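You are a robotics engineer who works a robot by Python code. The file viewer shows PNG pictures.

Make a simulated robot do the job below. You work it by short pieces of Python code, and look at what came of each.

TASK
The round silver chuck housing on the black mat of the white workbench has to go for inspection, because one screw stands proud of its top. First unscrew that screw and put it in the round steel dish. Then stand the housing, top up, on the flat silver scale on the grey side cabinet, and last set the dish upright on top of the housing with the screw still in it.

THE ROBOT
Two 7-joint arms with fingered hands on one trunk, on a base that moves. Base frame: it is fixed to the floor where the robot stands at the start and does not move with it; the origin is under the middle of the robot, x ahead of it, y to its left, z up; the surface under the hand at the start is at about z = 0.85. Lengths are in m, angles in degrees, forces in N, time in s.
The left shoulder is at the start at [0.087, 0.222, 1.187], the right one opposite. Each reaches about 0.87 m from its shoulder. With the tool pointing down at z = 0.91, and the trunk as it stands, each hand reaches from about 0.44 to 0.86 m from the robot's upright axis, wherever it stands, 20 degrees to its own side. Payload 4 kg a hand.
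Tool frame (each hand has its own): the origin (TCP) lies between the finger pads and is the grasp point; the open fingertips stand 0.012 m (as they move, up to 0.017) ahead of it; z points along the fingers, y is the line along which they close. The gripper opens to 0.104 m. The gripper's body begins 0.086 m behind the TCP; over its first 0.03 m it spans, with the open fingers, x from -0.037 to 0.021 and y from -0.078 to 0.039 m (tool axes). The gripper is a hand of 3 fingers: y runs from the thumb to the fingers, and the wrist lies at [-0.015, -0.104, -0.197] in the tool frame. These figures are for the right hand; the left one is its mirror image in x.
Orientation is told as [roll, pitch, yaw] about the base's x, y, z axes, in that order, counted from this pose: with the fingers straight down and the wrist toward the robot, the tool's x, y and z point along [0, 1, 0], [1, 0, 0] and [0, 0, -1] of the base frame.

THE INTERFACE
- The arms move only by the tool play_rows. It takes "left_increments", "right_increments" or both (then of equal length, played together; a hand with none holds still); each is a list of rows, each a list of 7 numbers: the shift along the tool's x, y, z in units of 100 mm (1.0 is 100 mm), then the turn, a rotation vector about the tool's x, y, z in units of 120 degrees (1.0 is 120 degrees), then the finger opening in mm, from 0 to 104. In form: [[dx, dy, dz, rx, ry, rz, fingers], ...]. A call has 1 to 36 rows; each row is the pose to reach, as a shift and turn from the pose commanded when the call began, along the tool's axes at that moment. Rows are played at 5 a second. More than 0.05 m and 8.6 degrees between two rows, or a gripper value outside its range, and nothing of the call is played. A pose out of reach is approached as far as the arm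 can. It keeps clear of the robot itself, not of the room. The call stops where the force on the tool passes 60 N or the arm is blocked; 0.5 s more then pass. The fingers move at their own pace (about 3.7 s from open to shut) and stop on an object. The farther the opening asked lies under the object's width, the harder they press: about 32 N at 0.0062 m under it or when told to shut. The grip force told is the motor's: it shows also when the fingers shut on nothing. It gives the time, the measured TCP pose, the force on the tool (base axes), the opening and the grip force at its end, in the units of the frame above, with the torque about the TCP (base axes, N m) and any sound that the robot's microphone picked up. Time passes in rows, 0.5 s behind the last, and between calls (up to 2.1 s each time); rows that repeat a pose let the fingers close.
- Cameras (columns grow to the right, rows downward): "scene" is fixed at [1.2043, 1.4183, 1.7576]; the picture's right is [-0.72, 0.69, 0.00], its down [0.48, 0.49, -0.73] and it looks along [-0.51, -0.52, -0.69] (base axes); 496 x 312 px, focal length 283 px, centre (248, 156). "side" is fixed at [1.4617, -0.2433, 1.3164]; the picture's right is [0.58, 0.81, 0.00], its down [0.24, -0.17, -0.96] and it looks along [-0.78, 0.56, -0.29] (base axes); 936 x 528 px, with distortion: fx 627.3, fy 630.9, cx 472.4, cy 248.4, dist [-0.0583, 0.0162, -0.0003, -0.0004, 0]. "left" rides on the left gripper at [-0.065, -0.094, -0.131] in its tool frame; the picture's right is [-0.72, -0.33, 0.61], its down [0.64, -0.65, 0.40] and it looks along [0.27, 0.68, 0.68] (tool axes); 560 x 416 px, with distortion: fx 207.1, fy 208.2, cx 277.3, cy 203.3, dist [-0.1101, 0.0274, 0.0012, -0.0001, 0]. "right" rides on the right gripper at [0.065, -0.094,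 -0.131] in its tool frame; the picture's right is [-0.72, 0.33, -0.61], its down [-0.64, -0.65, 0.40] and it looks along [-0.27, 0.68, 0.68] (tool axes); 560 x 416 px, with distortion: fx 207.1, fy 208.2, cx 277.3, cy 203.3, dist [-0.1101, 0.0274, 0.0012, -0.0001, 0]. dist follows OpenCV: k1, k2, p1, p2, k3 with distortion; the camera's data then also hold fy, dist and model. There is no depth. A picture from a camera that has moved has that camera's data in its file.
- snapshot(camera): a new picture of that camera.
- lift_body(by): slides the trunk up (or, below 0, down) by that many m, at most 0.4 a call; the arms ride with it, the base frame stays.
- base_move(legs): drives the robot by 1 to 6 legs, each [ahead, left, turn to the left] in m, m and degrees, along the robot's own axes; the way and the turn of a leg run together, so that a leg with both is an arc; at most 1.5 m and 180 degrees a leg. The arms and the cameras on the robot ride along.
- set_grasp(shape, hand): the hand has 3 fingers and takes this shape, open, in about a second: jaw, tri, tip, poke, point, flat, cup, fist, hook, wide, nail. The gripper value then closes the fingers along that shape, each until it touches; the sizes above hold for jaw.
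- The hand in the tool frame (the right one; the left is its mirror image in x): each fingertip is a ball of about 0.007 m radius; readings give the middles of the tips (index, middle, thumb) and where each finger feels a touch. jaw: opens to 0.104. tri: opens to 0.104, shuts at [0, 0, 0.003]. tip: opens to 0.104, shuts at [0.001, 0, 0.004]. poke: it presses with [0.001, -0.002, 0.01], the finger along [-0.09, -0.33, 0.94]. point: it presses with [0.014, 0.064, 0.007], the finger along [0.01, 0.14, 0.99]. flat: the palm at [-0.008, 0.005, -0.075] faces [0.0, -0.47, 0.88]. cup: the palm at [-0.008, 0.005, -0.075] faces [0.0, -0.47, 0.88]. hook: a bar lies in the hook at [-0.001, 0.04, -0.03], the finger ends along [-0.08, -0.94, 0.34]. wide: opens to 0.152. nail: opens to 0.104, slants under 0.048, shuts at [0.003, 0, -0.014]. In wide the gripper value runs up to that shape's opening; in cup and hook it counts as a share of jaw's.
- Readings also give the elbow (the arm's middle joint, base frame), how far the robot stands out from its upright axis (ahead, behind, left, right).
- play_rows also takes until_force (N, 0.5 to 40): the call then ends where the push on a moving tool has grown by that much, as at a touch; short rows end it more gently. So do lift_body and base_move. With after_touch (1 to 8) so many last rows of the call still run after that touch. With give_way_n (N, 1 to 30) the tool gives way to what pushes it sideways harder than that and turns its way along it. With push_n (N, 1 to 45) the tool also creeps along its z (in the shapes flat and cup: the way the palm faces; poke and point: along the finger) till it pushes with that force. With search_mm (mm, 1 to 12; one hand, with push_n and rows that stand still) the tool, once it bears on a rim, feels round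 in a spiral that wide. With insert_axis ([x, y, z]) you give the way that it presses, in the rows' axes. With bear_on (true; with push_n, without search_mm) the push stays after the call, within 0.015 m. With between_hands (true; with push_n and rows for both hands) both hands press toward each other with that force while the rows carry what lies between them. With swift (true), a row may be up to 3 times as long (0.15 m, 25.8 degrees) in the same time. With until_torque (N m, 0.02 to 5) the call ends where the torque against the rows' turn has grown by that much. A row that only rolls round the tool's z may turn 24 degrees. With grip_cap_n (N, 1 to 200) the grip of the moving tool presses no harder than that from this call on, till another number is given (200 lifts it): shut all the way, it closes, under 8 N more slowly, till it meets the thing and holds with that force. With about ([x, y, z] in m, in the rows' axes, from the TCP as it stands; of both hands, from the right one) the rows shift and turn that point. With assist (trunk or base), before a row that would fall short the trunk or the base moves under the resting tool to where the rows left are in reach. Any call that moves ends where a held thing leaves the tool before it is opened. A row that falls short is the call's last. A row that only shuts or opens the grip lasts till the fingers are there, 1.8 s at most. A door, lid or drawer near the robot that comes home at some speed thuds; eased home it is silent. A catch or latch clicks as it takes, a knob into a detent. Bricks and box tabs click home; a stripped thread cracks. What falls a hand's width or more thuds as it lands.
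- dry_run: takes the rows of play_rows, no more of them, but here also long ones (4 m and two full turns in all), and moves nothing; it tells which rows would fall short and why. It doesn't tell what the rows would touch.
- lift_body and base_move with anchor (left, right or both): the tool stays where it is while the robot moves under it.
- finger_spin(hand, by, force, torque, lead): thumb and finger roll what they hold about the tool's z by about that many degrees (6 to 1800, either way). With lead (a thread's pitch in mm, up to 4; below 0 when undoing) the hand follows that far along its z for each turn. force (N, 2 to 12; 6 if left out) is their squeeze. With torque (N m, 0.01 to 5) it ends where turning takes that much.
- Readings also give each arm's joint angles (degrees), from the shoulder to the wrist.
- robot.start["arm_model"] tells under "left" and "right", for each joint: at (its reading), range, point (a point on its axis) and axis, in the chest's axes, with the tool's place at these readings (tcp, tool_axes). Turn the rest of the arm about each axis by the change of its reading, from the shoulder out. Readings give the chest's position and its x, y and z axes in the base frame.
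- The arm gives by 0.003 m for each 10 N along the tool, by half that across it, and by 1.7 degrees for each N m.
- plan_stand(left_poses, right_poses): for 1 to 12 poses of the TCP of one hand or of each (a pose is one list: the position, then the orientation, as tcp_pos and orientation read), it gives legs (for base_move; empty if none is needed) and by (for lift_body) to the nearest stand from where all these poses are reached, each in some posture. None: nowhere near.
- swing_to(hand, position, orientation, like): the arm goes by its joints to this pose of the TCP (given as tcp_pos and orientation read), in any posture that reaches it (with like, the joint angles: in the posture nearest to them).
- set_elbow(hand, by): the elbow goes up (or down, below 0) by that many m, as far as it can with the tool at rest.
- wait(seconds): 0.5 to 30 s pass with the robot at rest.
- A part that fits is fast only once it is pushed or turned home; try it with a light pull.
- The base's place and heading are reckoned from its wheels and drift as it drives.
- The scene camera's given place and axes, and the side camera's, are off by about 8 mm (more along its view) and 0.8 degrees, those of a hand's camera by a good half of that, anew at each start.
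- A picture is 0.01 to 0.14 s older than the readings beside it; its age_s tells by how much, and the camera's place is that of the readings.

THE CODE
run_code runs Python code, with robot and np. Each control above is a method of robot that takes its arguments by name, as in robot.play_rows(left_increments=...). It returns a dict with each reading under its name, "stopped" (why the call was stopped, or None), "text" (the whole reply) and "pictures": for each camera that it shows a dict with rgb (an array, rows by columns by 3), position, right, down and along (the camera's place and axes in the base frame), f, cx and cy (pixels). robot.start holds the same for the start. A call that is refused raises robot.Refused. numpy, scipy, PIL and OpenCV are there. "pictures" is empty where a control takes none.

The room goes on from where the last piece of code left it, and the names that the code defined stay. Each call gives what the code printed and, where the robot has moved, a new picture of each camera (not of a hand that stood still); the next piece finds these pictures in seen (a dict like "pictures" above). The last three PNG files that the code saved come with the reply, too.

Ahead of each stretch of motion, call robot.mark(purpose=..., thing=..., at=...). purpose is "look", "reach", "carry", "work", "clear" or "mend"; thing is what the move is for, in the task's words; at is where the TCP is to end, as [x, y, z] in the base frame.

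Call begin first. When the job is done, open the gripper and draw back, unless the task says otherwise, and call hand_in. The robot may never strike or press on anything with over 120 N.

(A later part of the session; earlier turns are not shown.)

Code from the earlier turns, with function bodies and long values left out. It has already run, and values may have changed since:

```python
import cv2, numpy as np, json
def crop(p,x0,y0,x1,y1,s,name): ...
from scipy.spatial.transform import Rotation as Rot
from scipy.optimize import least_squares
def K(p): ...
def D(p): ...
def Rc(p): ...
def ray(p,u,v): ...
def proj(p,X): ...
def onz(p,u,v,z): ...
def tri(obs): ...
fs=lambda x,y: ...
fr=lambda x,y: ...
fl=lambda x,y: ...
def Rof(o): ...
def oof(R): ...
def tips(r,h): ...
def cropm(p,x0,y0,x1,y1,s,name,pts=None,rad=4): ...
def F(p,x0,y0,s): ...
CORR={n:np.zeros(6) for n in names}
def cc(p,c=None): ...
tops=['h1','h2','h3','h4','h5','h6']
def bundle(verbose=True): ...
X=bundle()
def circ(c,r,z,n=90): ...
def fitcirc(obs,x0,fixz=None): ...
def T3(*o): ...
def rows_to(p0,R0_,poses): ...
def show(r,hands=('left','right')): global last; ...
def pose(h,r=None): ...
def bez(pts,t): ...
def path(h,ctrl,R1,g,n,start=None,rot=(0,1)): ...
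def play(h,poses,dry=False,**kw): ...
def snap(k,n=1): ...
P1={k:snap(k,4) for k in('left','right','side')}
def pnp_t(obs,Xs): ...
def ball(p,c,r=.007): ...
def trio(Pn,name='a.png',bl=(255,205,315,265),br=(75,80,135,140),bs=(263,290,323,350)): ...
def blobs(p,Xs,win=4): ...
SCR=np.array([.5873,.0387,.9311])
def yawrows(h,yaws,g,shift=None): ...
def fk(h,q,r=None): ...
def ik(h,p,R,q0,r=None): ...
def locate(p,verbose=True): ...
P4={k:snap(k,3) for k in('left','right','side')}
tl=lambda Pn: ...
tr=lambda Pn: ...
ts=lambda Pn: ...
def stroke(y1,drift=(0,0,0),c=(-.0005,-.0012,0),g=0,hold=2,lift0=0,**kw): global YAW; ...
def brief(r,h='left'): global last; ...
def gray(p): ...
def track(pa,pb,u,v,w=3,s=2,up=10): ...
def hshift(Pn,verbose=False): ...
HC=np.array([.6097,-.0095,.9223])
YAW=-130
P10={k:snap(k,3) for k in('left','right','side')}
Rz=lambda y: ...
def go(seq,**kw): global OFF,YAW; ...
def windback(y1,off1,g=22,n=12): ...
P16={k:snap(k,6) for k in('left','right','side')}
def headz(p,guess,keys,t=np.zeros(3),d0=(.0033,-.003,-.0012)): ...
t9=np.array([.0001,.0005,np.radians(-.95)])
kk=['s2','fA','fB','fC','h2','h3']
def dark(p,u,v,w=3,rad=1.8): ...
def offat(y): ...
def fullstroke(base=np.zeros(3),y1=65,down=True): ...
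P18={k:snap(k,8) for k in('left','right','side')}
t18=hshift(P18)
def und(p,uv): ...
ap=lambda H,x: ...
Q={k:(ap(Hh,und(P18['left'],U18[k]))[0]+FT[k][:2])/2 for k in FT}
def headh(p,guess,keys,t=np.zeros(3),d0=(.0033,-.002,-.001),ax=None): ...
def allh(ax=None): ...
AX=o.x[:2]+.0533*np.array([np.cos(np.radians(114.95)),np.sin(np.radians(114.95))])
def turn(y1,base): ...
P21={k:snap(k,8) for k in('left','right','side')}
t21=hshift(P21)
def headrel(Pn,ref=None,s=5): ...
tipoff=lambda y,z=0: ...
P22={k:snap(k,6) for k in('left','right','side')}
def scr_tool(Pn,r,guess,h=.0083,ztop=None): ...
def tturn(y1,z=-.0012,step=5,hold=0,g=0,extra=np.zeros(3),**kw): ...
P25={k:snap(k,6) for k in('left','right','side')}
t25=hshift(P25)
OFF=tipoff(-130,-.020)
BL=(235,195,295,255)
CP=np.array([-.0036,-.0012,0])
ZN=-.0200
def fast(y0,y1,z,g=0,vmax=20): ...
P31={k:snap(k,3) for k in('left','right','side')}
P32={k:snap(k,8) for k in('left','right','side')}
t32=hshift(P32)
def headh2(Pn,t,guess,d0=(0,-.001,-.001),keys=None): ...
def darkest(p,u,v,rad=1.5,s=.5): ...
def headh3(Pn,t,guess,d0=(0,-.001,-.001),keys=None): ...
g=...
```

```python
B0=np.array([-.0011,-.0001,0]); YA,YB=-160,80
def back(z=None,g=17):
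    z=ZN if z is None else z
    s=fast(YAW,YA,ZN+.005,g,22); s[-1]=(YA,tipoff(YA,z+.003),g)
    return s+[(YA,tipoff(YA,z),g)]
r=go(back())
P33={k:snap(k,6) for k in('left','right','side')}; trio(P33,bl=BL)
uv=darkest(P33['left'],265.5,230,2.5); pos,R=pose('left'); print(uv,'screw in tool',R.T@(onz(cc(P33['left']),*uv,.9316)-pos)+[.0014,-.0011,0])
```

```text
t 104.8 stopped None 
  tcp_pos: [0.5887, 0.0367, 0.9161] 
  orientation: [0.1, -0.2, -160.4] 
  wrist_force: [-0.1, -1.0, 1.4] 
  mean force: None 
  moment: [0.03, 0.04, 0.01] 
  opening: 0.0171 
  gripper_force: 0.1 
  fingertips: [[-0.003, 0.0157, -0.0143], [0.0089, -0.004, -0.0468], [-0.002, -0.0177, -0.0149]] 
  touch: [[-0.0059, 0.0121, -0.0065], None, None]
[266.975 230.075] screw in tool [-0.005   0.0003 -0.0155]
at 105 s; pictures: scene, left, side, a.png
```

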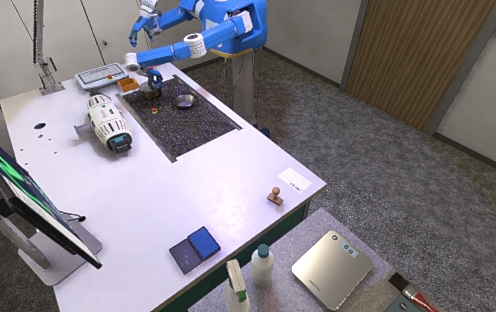

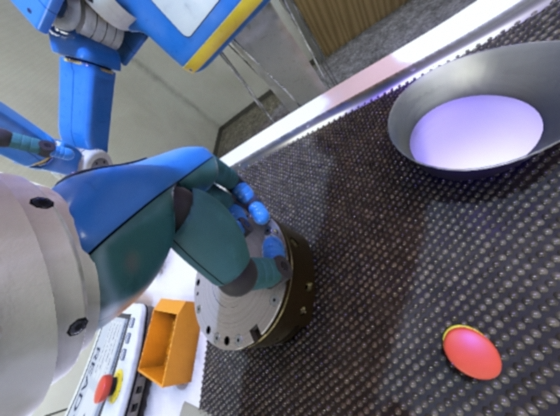

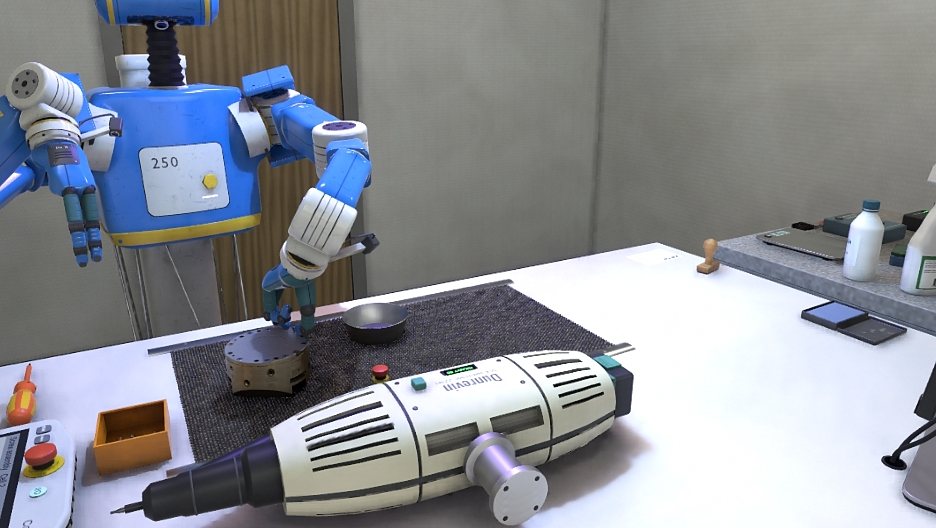

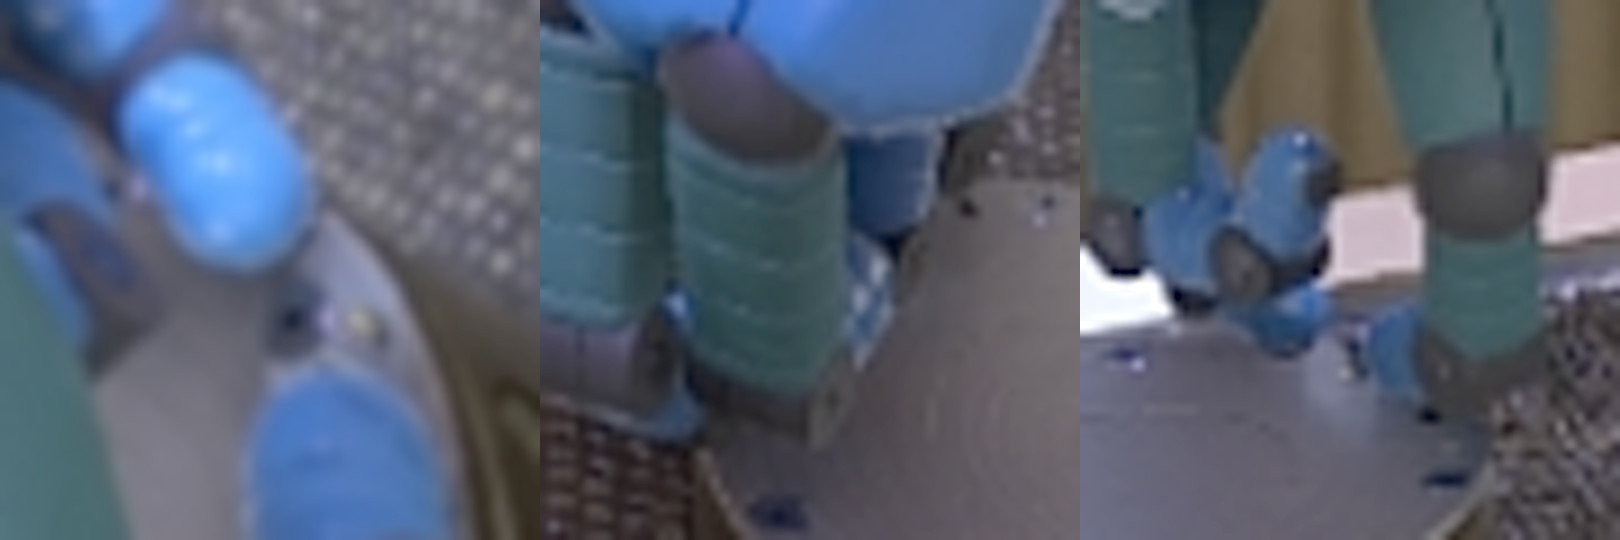

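```python
def work(corr,z=None,**kw):
    z=ZN if z is None else z
    c=Rz(YA)@np.array([corr[0],corr[1],0])
    seq=[(YA,tipoff(YA,z)+c,0)]*4+[(y,o+c*np.clip((-115-y)/45,0,1),g) for y,o,g in fast(YA,YB,z)]
    r=go(seq,**kw); print('  tool force',Rz(YAW).T@np.array(r['left_wrist_force'])); return r
r=work((-.0012,.001),grip_cap_n=6)
P34={k:snap(k,3) for k in('left','right','side')}; trio(P34,bl=BL)
```

```text
t 109.3 stopped None 
  tcp_pos: [0.5875, 0.0443, 0.9158] 
  orientation: [-0.1, -0.1, 80.2] 
  wrist_force: [5.8, -0.4, -0.1] 
  mean force: None 
  moment: [0.01, 0.08, -0.02] 
  opening: 0.0 
  gripper_force: 6.2 
  fingertips: [[-0.0049, 0.0019, -0.015], [0.0092, -0.0016, -0.0592], [-0.0026, -0.0078, -0.0161]] 
  touch: [[-0.0004, -0.0008, -0.0129], None, [-0.0014, -0.0032, -0.0119]]
  tool force [-5.7813  0.6132  0.1   ]
at 109 s; pictures: scene, left, side, a.png
```

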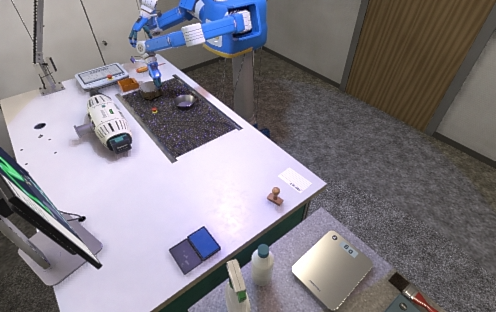

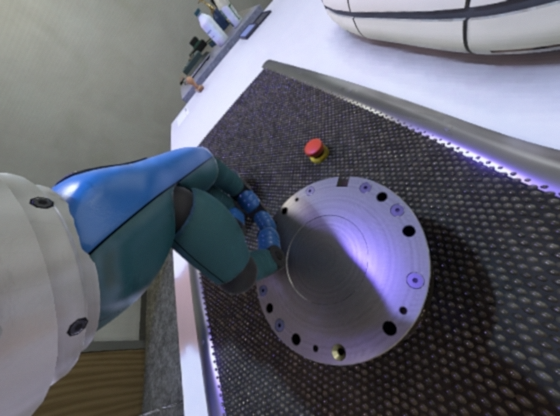

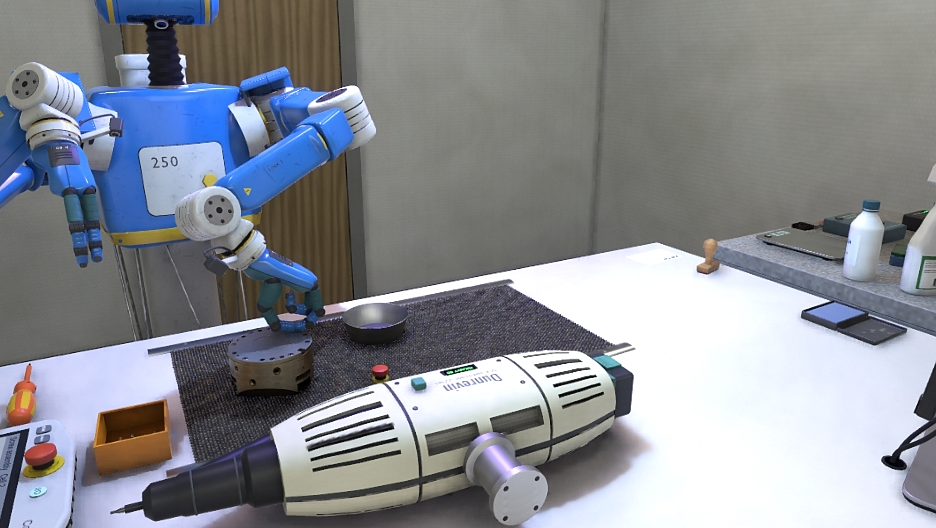

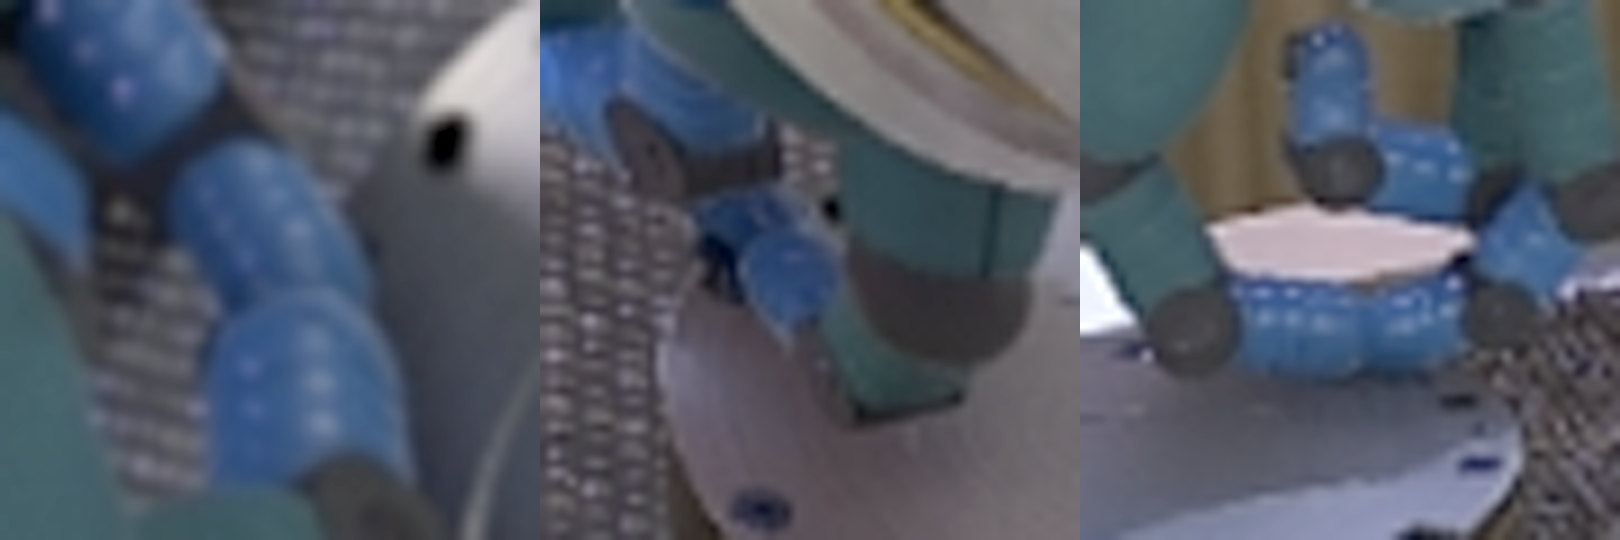

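```python
robot.mark(purpose='mend',thing='screw',at=[.584,.044,.92])
r=go([(YB,OFF+[0,0,.001],19),(YB,OFF+[0,0,.003],19),(YB,OFF+[0,0,.005],19)])
P35={k:snap(k,8) for k in('left','right','side')}; trio(P35,bl=BL)
cropm(P35['left'],240,170,440,370,5,'b.png')
```

```text
t 110.4 stopped None 
  tcp_pos: [0.5845, 0.0443, 0.9204] 
  orientation: [0.2, -0.2, 79.9] 
  wrist_force: [-0.5, 0.9, -0.1] 
  mean force: None 
  moment: [-0.01, 0.02, 0.0] 
  opening: 0.0205 
  gripper_force: 0.0 
  fingertips: [[-0.0023, 0.0182, -0.014], [0.0086, -0.0036, -0.0485], [-0.0023, -0.0185, -0.0146]] 
  touch: None
at 110 s; pictures: scene, left, side, a.png, b.png
```

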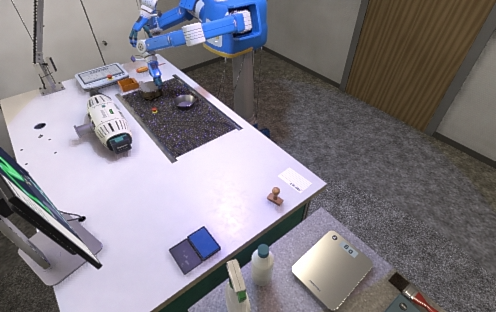

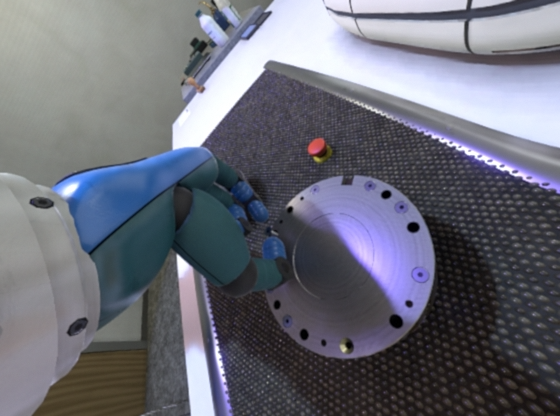

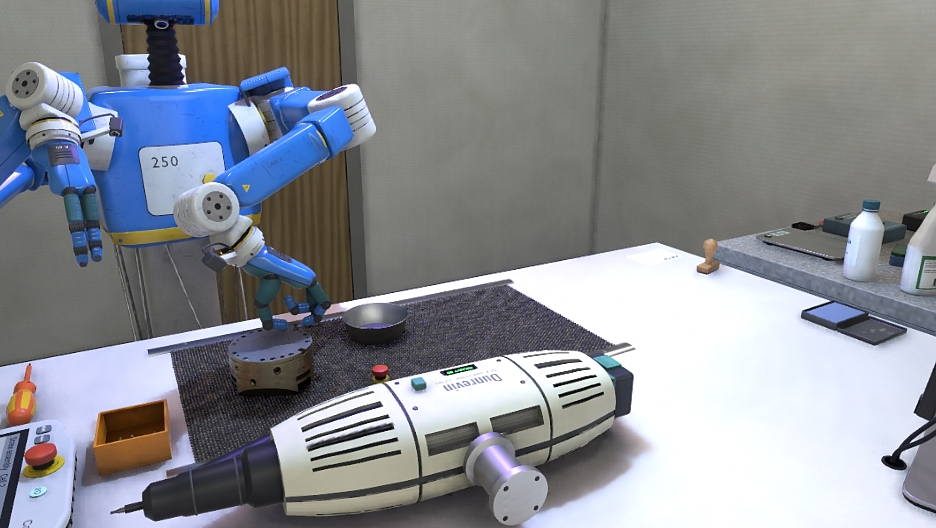

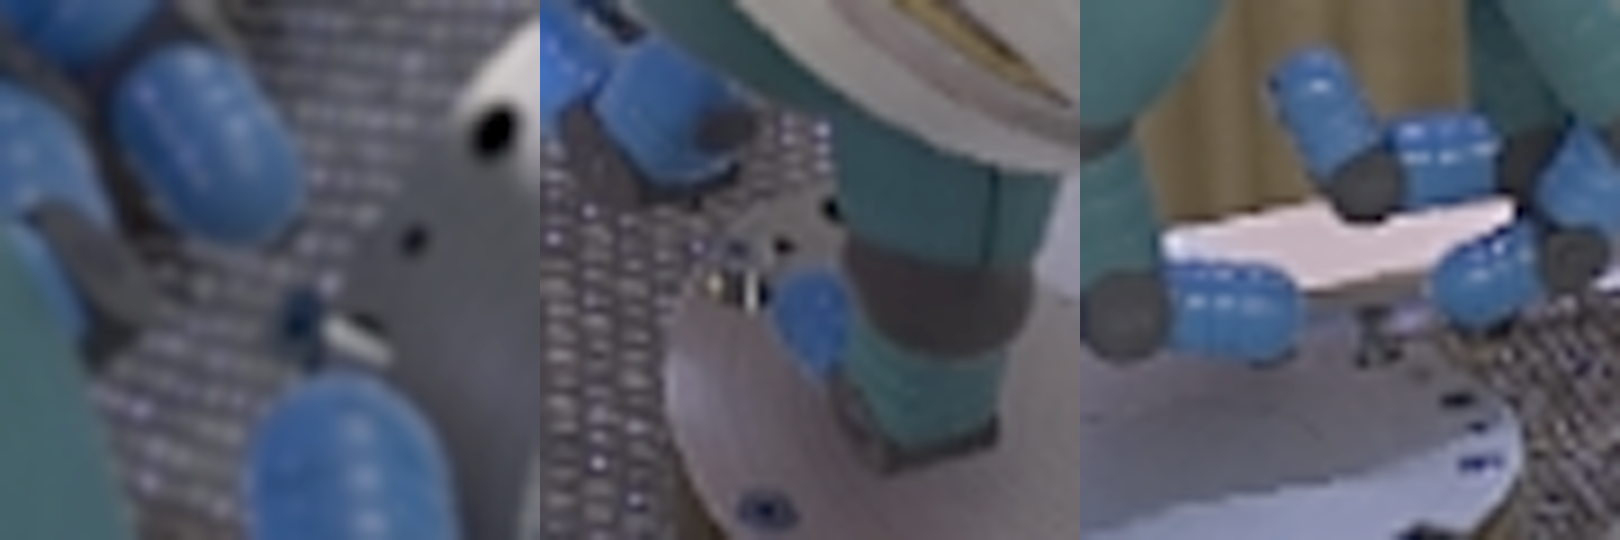

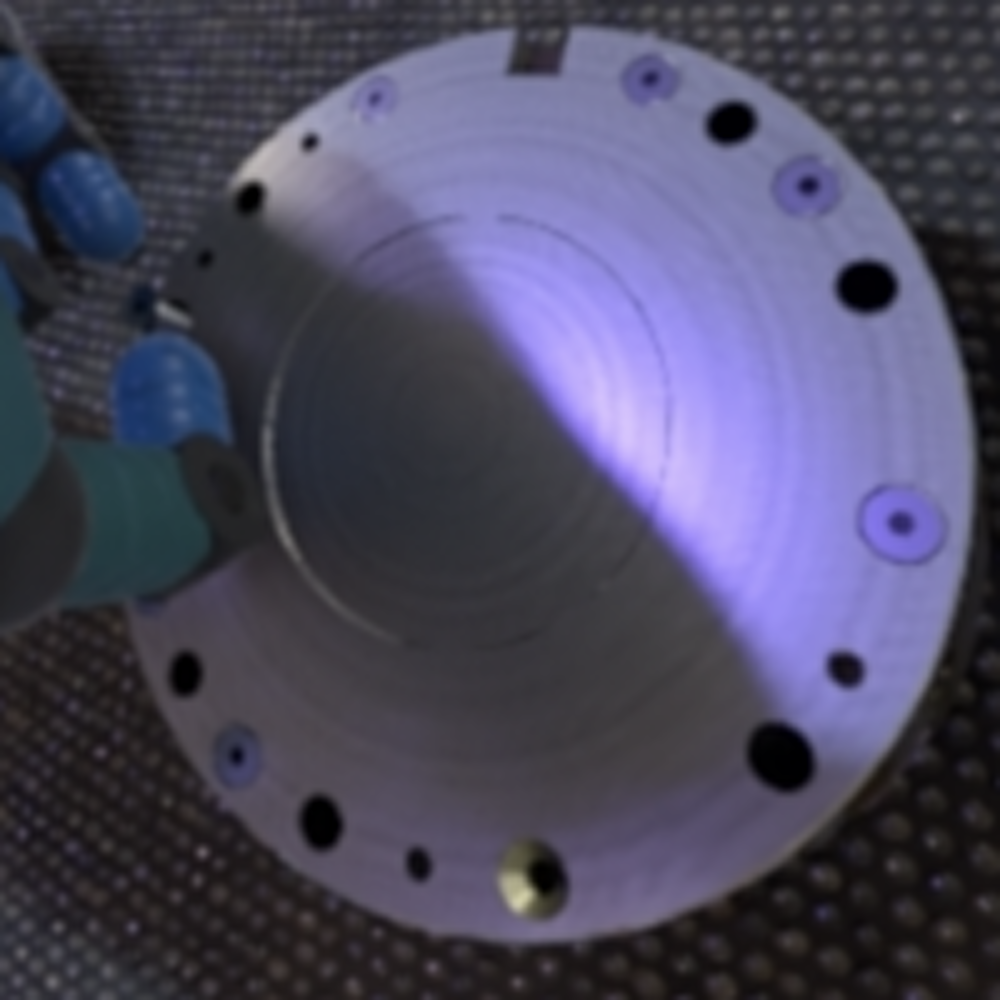

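```python
b5=F(P35['left'],240,170,5)
G=dict(s1=(205,259),h1=(250,197),s2=(310,141),fA=(375,98),fB=(650,78),h2=(731,122),fC=(808,186),h3=(866,286),fD=(901,523),h4=(781,756),h5=(321,822),fE=(237,756),h6=(186,673))
def mvh(x,t): return HC+Rot.from_euler('z',t[2]).apply(x-HC)+[t[0],t[1],0]
def fit_housing(Pn,G,f):
    def res(t): return np.concatenate([proj(cc(Pn['left']),mvh(np.r_[Q[k],.9223],t)-[.0001,-.0017,t[3]])[0]-f(*uv)[1:] for k,uv in G.items()])
    return least_squares(res,np.zeros(4)).x
t=fit_housing(P35,G,b5); print(t,np.degrees(t[2]))
def hside(Pn,t):
    obs=[(k,dark(Pn['side'],*proj(cc(Pn['side']),mvh(X[k],t))[0],w=3,rad=2)-dark(P1['side'],*proj(cc(P1['side']),X[k])[0],w=3,rad=2)+proj(cc(P1['side']),X[k])[0]) for k in tops[:5]]
    o=least_squares(lambda a:np.r_[np.concatenate([proj(cc(Pn['side']),mvh(X[k],a))[0]-uv for k,uv in obs]),(a[2]-t[2])*100],t[:3],loss='soft_l1',f_scale=.2); print('side',o.x,np.degrees(o.x[2]),np.round(o.fun,1)); return o.x
t35=hside(P35,t); print('screw shift',mvh(SCR,t35)-SCR,mvh(SCR,t)-SCR)
headh3(P35,t35,(267.8,230.2),keys=['s1','s2','fA','fE','fB','fC','fD','s3','s4'])
def in_tool(Pn,g,z=.9316):
    uv=darkest(Pn['left'],*g,2.5); pos,R=pose('left'); w=onz(cc(Pn['left']),*uv,z); s=R.T@(w-pos)+[.0014,-.0011,0]; print(uv,'screw in tool',s,'B0',OFF+Rz(YAW)@(s*[1,1,0])); return s
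in_tool(P35,(267.8,230.2))
```

```text
[-0.0005  0.0071  0.0366 -0.0006] 2.0943184592495783
side [0.0004 0.006  0.0369] 2.1144924431656427 [-0.1  0.  -0.3  0.1  0.3 -0.1 -0.   0.   0.2 -0.   0. ]
screw shift [-0.0014  0.0052  0.    ] [-0.0022  0.0063  0.    ]
proud 8.36 mm res [-0.15  0.31] fit [ 0.05 -0.04 -0.02 -0.11] [267.525 230.775]
[267.525 230.775] screw in tool [ 0.0011  0.0012 -0.0112] B0 [-0.0053  0.0031 -0.015 ]
at 110 s; pictures: none, as the robot has not moved
```

```python
B0=np.array([-.0047,.0032,0]); YA=-50
r=go(back())
P36={k:snap(k,6) for k in('left','right','side')}; trio(P36,bl=BL); in_tool(P36,(265.5,230))
```

```text
t 112.7 stopped None 
  tcp_pos: [0.5869, 0.0487, 0.9168] 
  orientation: [-0.1, 0.1, -50.0] 
  wrist_force: [-0.6, -0.9, 1.5] 
  mean force: None 
  moment: [-0.04, 0.03, 0.01] 
  opening: 0.0159 
  gripper_force: 0.0 
  fingertips: [[-0.0032, 0.0163, -0.0128], [0.0084, -0.0039, -0.0471], [-0.0023, -0.0157, -0.0149]] 
  touch: [[-0.0073, 0.0108, -0.0057], None, None]
[266.475 229.125] screw in tool [-0.0031  0.001  -0.0148] B0 [-0.0029  0.0019 -0.02  ]
at 113 s; pictures: scene, left, side, a.png
```

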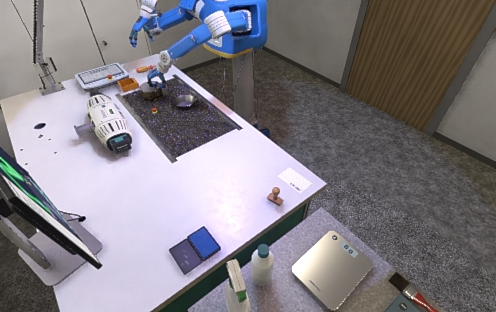

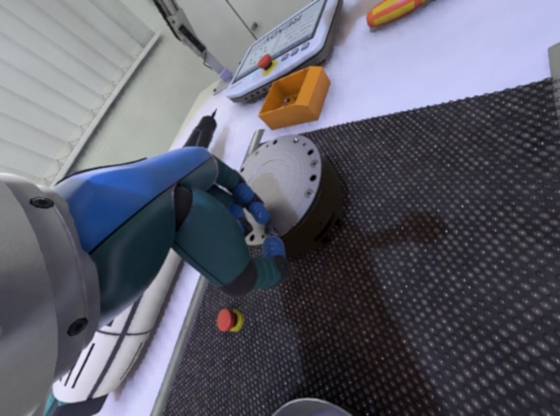

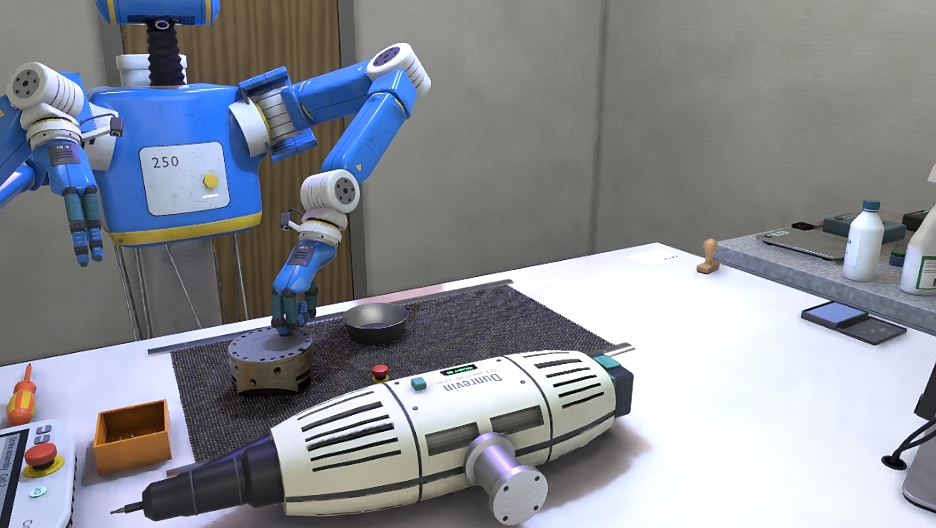

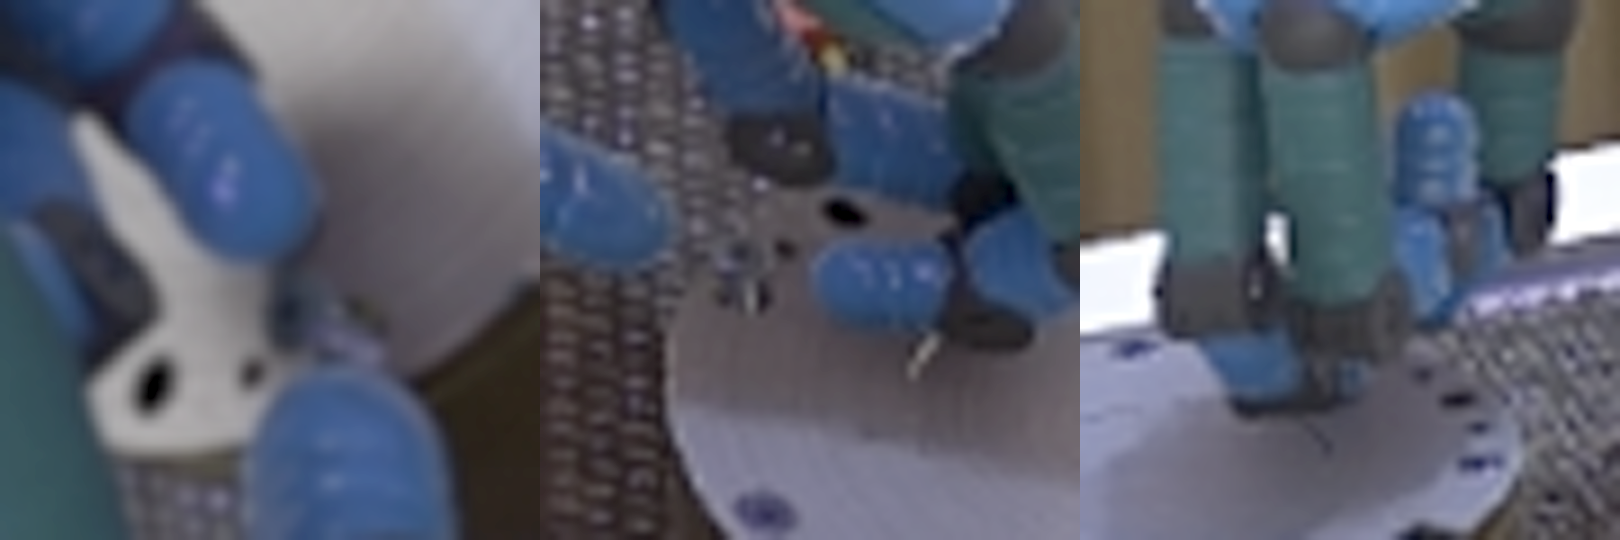

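```python
robot.mark(purpose='work',thing='screw',at=[.585,.046,.917])
def Bof(y): return np.array([np.interp(y,[-50,80],[-.0031,-.0051]),np.interp(y,[-50,80],[.0022,.0032]),0])
tipoff=lambda y,z=0:Bof(y)-Rz(y)@CP+[0,0,z]
r=go([(YA,tipoff(YA,ZN),0)]*4,grip_cap_n=16)
print('  tool force',Rz(YAW).T@np.array(r['left_mean force']))
P37={k:snap(k,6) for k in('left','right','side')}; trio(P37,bl=BL)
```

```text
t 114.8 stopped None 
  tcp_pos: [0.5911, 0.0481, 0.9168] 
  orientation: [-0.1, 0.2, -49.7] 
  wrist_force: [3.0, 2.9, 0.3] 
  mean force: [0.94, 0.51, 0.69] 
  moment: [-0.04, 0.08, 0.0] 
  opening: 0.0007 
  gripper_force: 15.4 
  fingertips: [[-0.0033, 0.0056, -0.0135], [0.0088, -0.0039, -0.0573], [-0.0026, -0.0091, -0.0168]] 
  touch: [[-0.0052, 0.0008, -0.0152], None, [-0.0037, -0.0054, -0.0147]]
  tool force [ 1.0479  0.2135 -0.69  ]
at 115 s; pictures: scene, left, side, a.png
```

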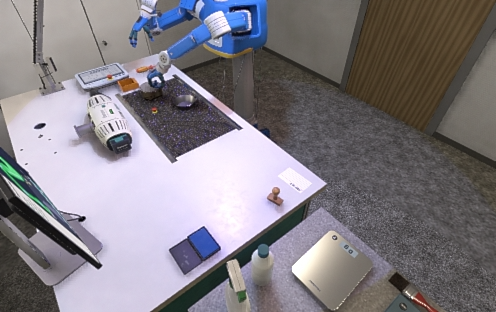

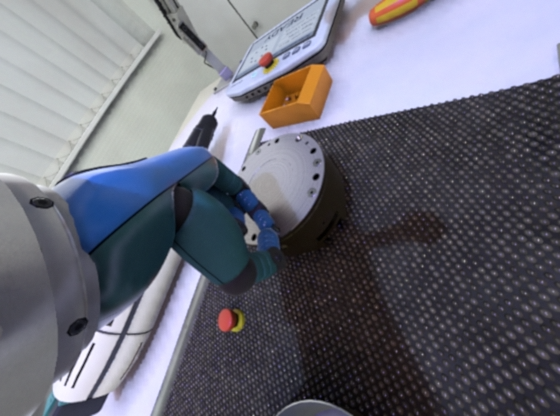

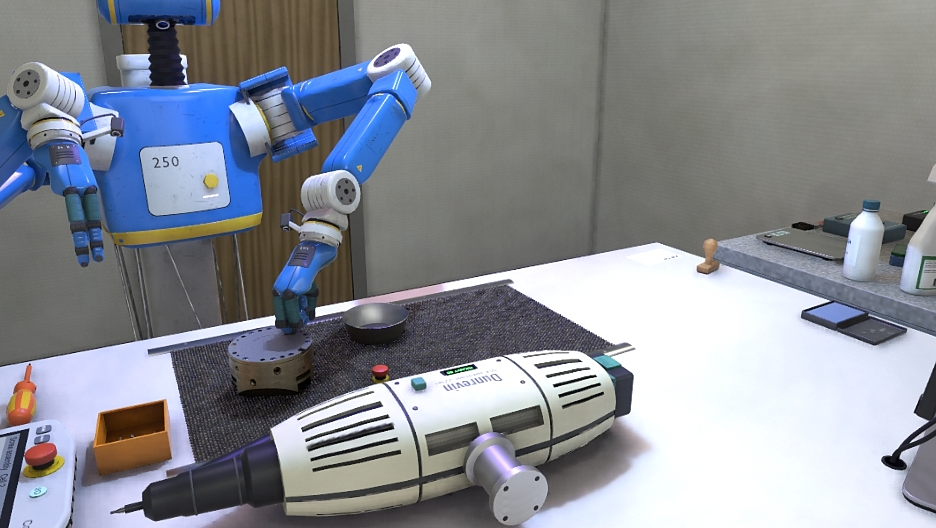

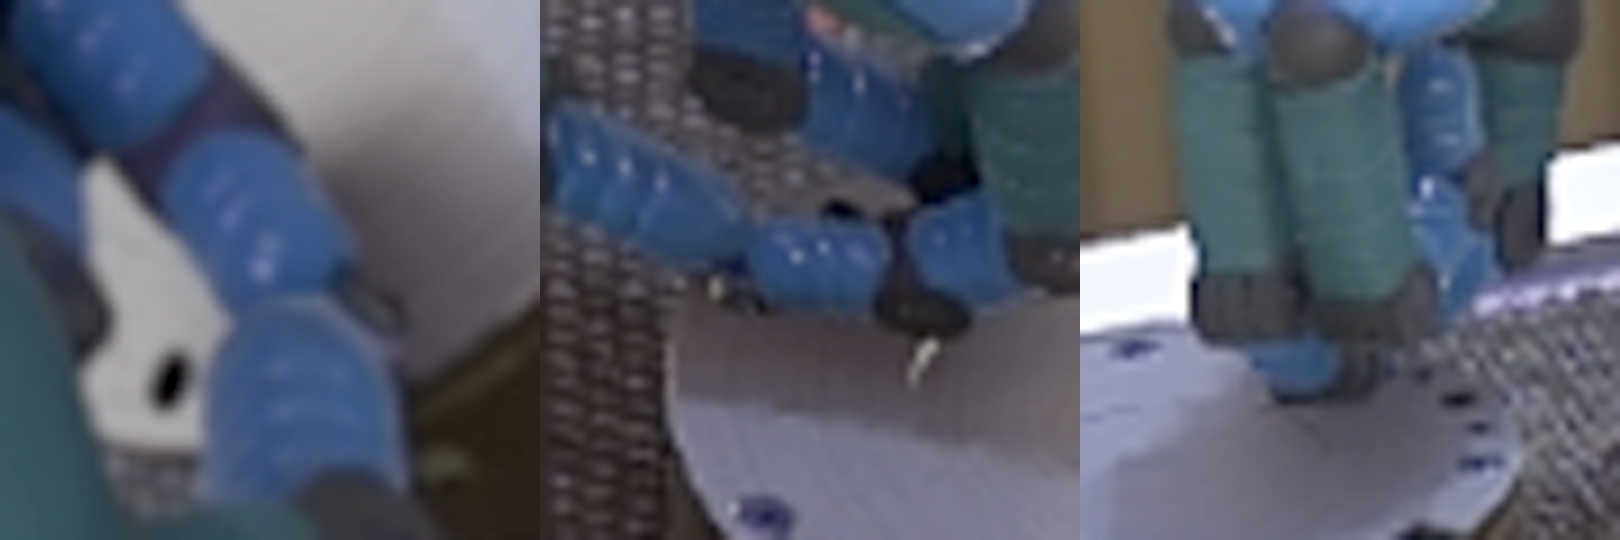

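```python
robot.mark(purpose='mend',thing='screw',at=[.586,.043,.921])
def Bof(y): return np.array([np.interp(y,[-130,-50,80],[-.0047,-.0037,-.0051]),np.interp(y,[-130,-50,80],[.0032,.0018,.0032]),0])
YA=-130
r=go([(YAW,OFF+[0,0,.0005],18),(YAW,OFF+[0,0,.002],18),(YAW,tipoff(YAW,ZN+.005),18)]+fast(YAW,YA,ZN+.005,18,22),grip_cap_n=8)
P38={k:snap(k,6) for k in('left','right','side')}; trio(P38,bl=BL); in_tool(P38,(270,231.5)); t38=hside(P38,t35)
```

```text
t 118.9 stopped None 
  tcp_pos: [0.5858, 0.0424, 0.9212] 
  orientation: [0.0, 0.0, -129.9] 
  wrist_force: [-0.3, 0.3, 0.4] 
  mean force: None 
  moment: [0.02, 0.0, 0.05] 
  opening: 0.0194 
  gripper_force: 0.0 
  fingertips: [[-0.0033, 0.0157, -0.0139], [0.0081, -0.0036, -0.048], [-0.0028, -0.0174, -0.0147]] 
  touch: None
[270.575 229.075] screw in tool [-0.0048  0.0008 -0.0104] B0 [-0.0069  0.0025 -0.015 ]
side [-0.0012  0.0062  0.0606] 3.4702978242789664 [ 0.2  0.1 -0.   0.  -0.3  0.1 -0.1 -0.1  0.4 -0.1  2.4]
at 119 s; pictures: scene, left, side, a.png
```

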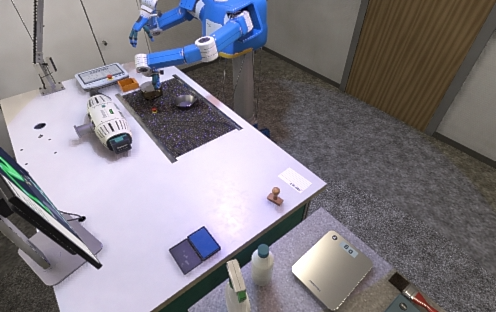

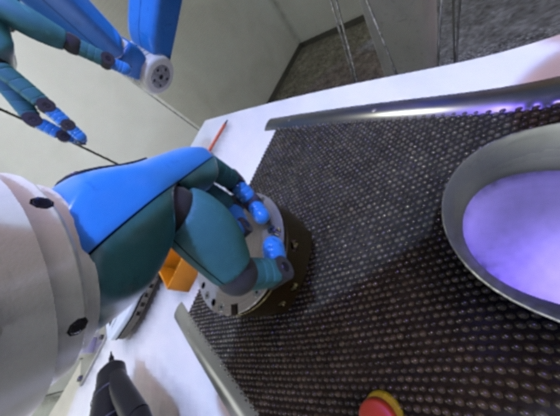

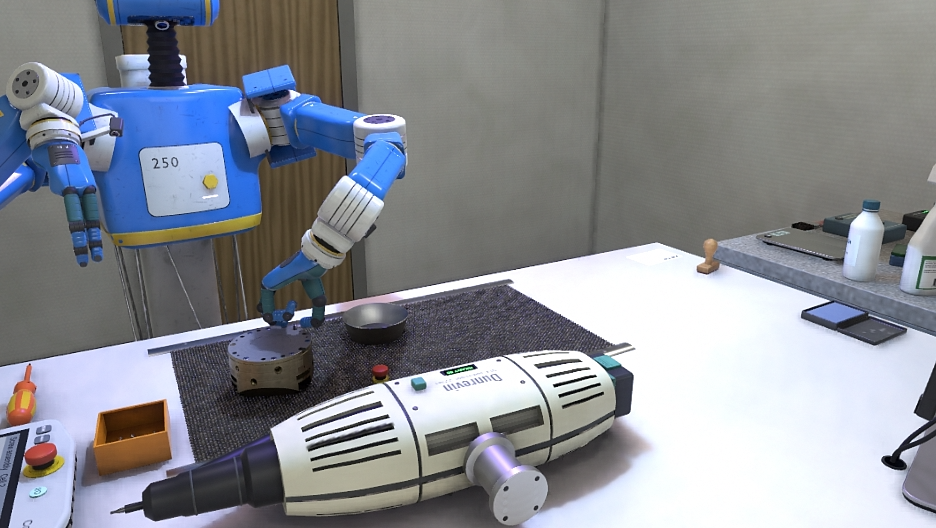

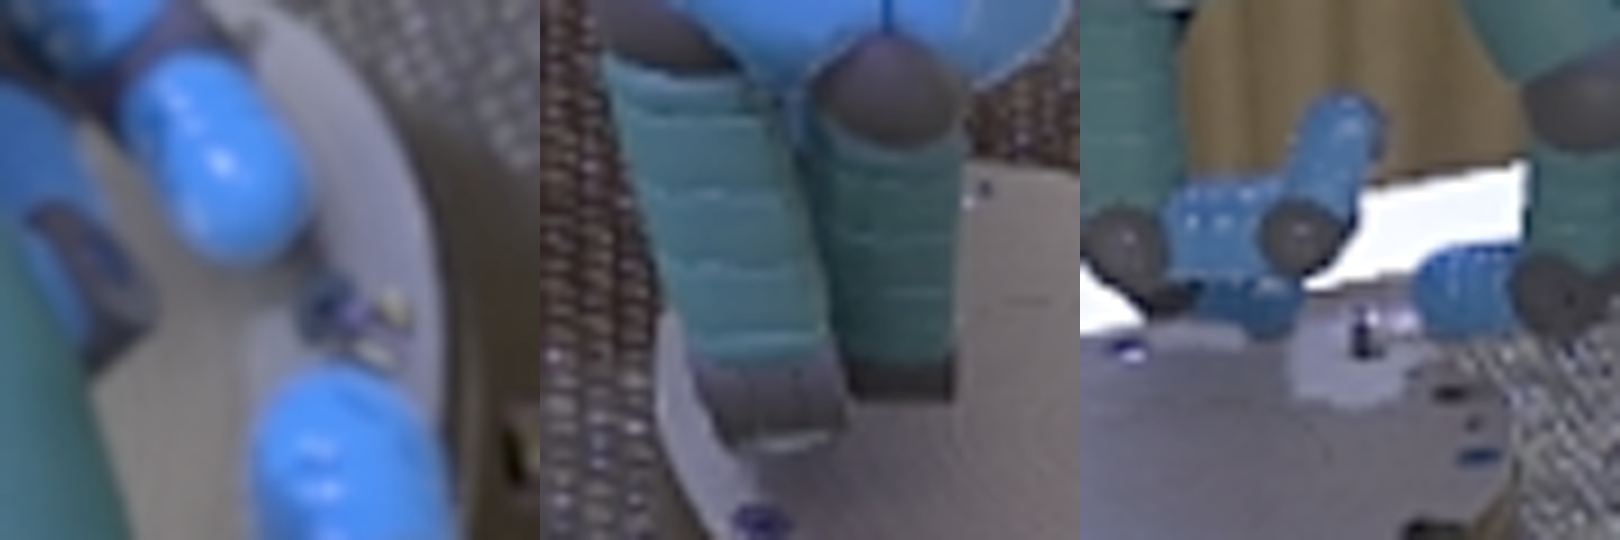

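```python
robot.mark(purpose='work',thing='screw',at=[.583,.042,.921])
DB=np.array([-.0024,-.0006,0]); CP=np.array([-.0032,-.0012,0])
tipoff=lambda y,z=0:Bof(y)+DB-Rz(y)@CP+[0,0,z]
headh3(P38,t38,(270.6,229.1),(.003,-.002,-.001),['fB','fC','h2','h3','fD'])
r=go([(YA,tipoff(YA,ZN+.0048),18)]+[(YA,tipoff(YA,ZN+.0048),0)]*4)
print('  tool force',Rz(YAW).T@np.array(r['left_mean force']),Rz(YAW).T@np.array(r['left_wrist_force']))
P39={k:snap(k,6) for k in('left','right','side')}; trio(P39,bl=BL)
```

```text
proud 6.66 mm res [-3.68  8.29] fit [-0.39 -0.3   1.02  0.39] [270.625 228.725]
t 121.2 stopped None 
  tcp_pos: [0.5826, 0.0413, 0.9221] 
  orientation: [0.1, 0.1, -129.9] 
  wrist_force: [0.5, -2.5, 2.3] 
  mean force: [-1.35, -1.51, 2.01] 
  moment: [0.0, -0.04, 0.04] 
  opening: 0.0017 
  gripper_force: 8.0 
  fingertips: [[-0.0039, 0.0066, -0.0137], [0.0085, -0.0042, -0.0567], [-0.0028, -0.0105, -0.0165]] 
  touch: [[-0.0031, 0.0014, -0.0094], None, [-0.0025, -0.0058, -0.009]]
  tool force [-0.0636  2.0245 -2.01  ] [ 1.99    1.5937 -2.3   ]
at 121 s; pictures: scene, left, side, a.png
```

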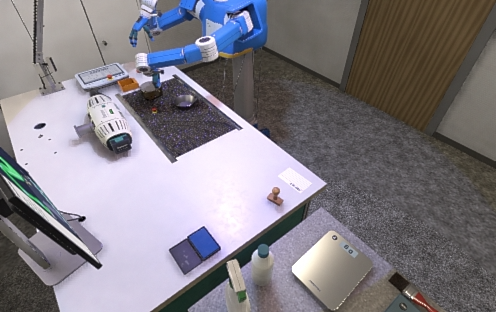

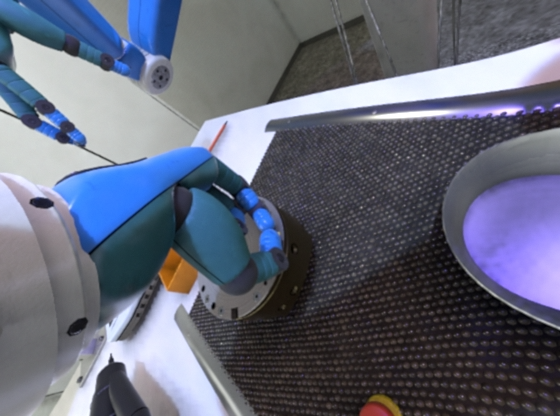

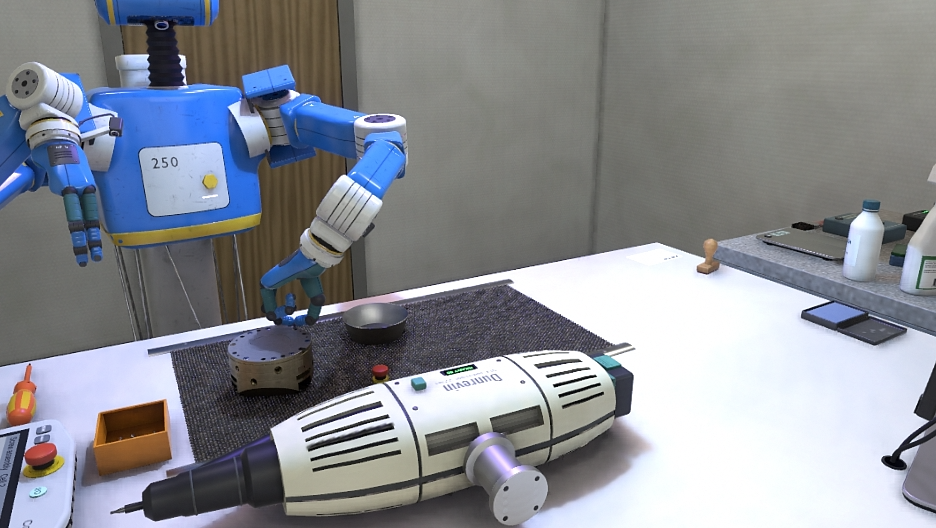

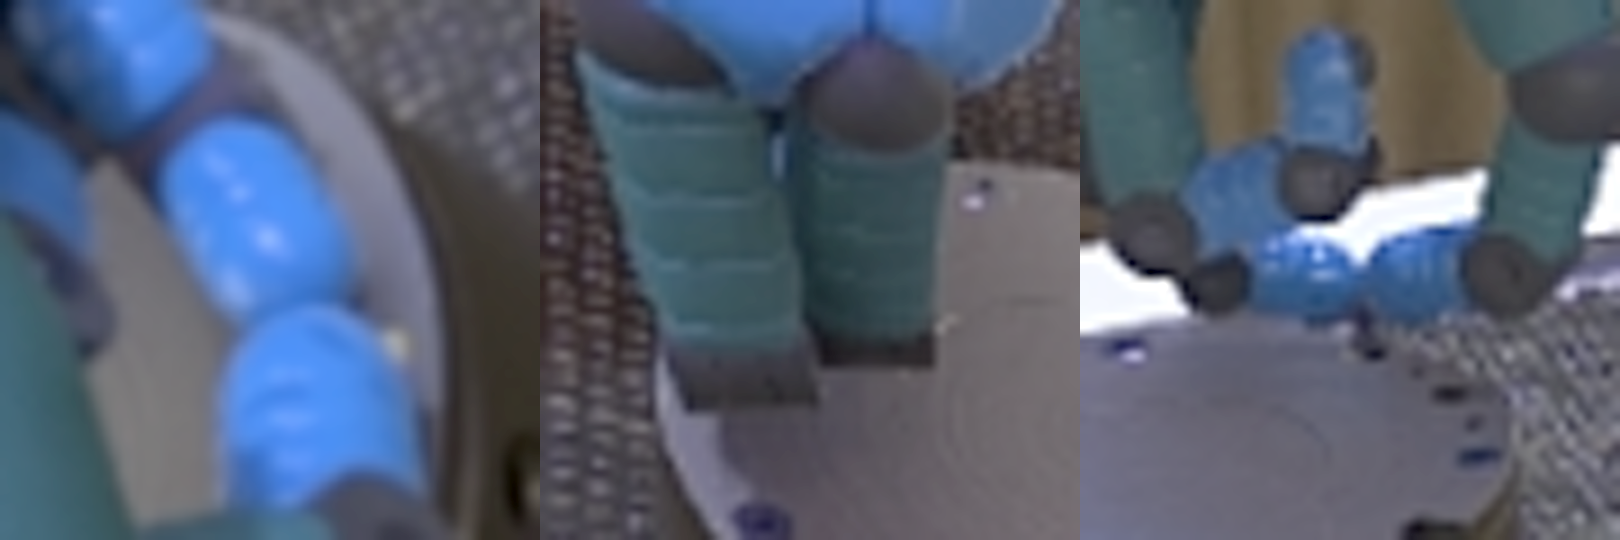

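```python
CP=np.array([-.0032,-.0022,0]); ZE=ZN+.0045
r=go(fast(-130,65,ZE))
print('  tool force',Rz(YAW).T@np.array(r['left_wrist_force']))
P40={k:snap(k,6) for k in('left','right','side')}; trio(P40,bl=BL); t40=hside(P40,t38)
```

```text
t 124.5 stopped None 
  tcp_pos: [0.5789, 0.0493, 0.9233] 
  orientation: [-0.3, -0.1, 64.8] 
  wrist_force: [-1.2, 0.5, 2.8] 
  mean force: None 
  moment: [-0.03, -0.01, -0.08] 
  opening: 0.0017 
  gripper_force: 7.9 
  fingertips: [[-0.0039, 0.0053, -0.0136], [0.0078, -0.0029, -0.0594], [-0.0013, -0.0107, -0.0169]] 
  touch: [[-0.0036, 0.0, -0.0093], None, [-0.005, -0.0073, -0.0088]]
  tool force [ 1.2989 -0.054  -2.8   ]
side [-0.0013  0.0061  0.0639] 3.660976690758541 [ 0.1  0.  -0.1  0.  -0.2  0.1 -0.  -0.1  0.3 -0.1  0.3]
at 124 s; pictures: scene, left, side, a.png
```

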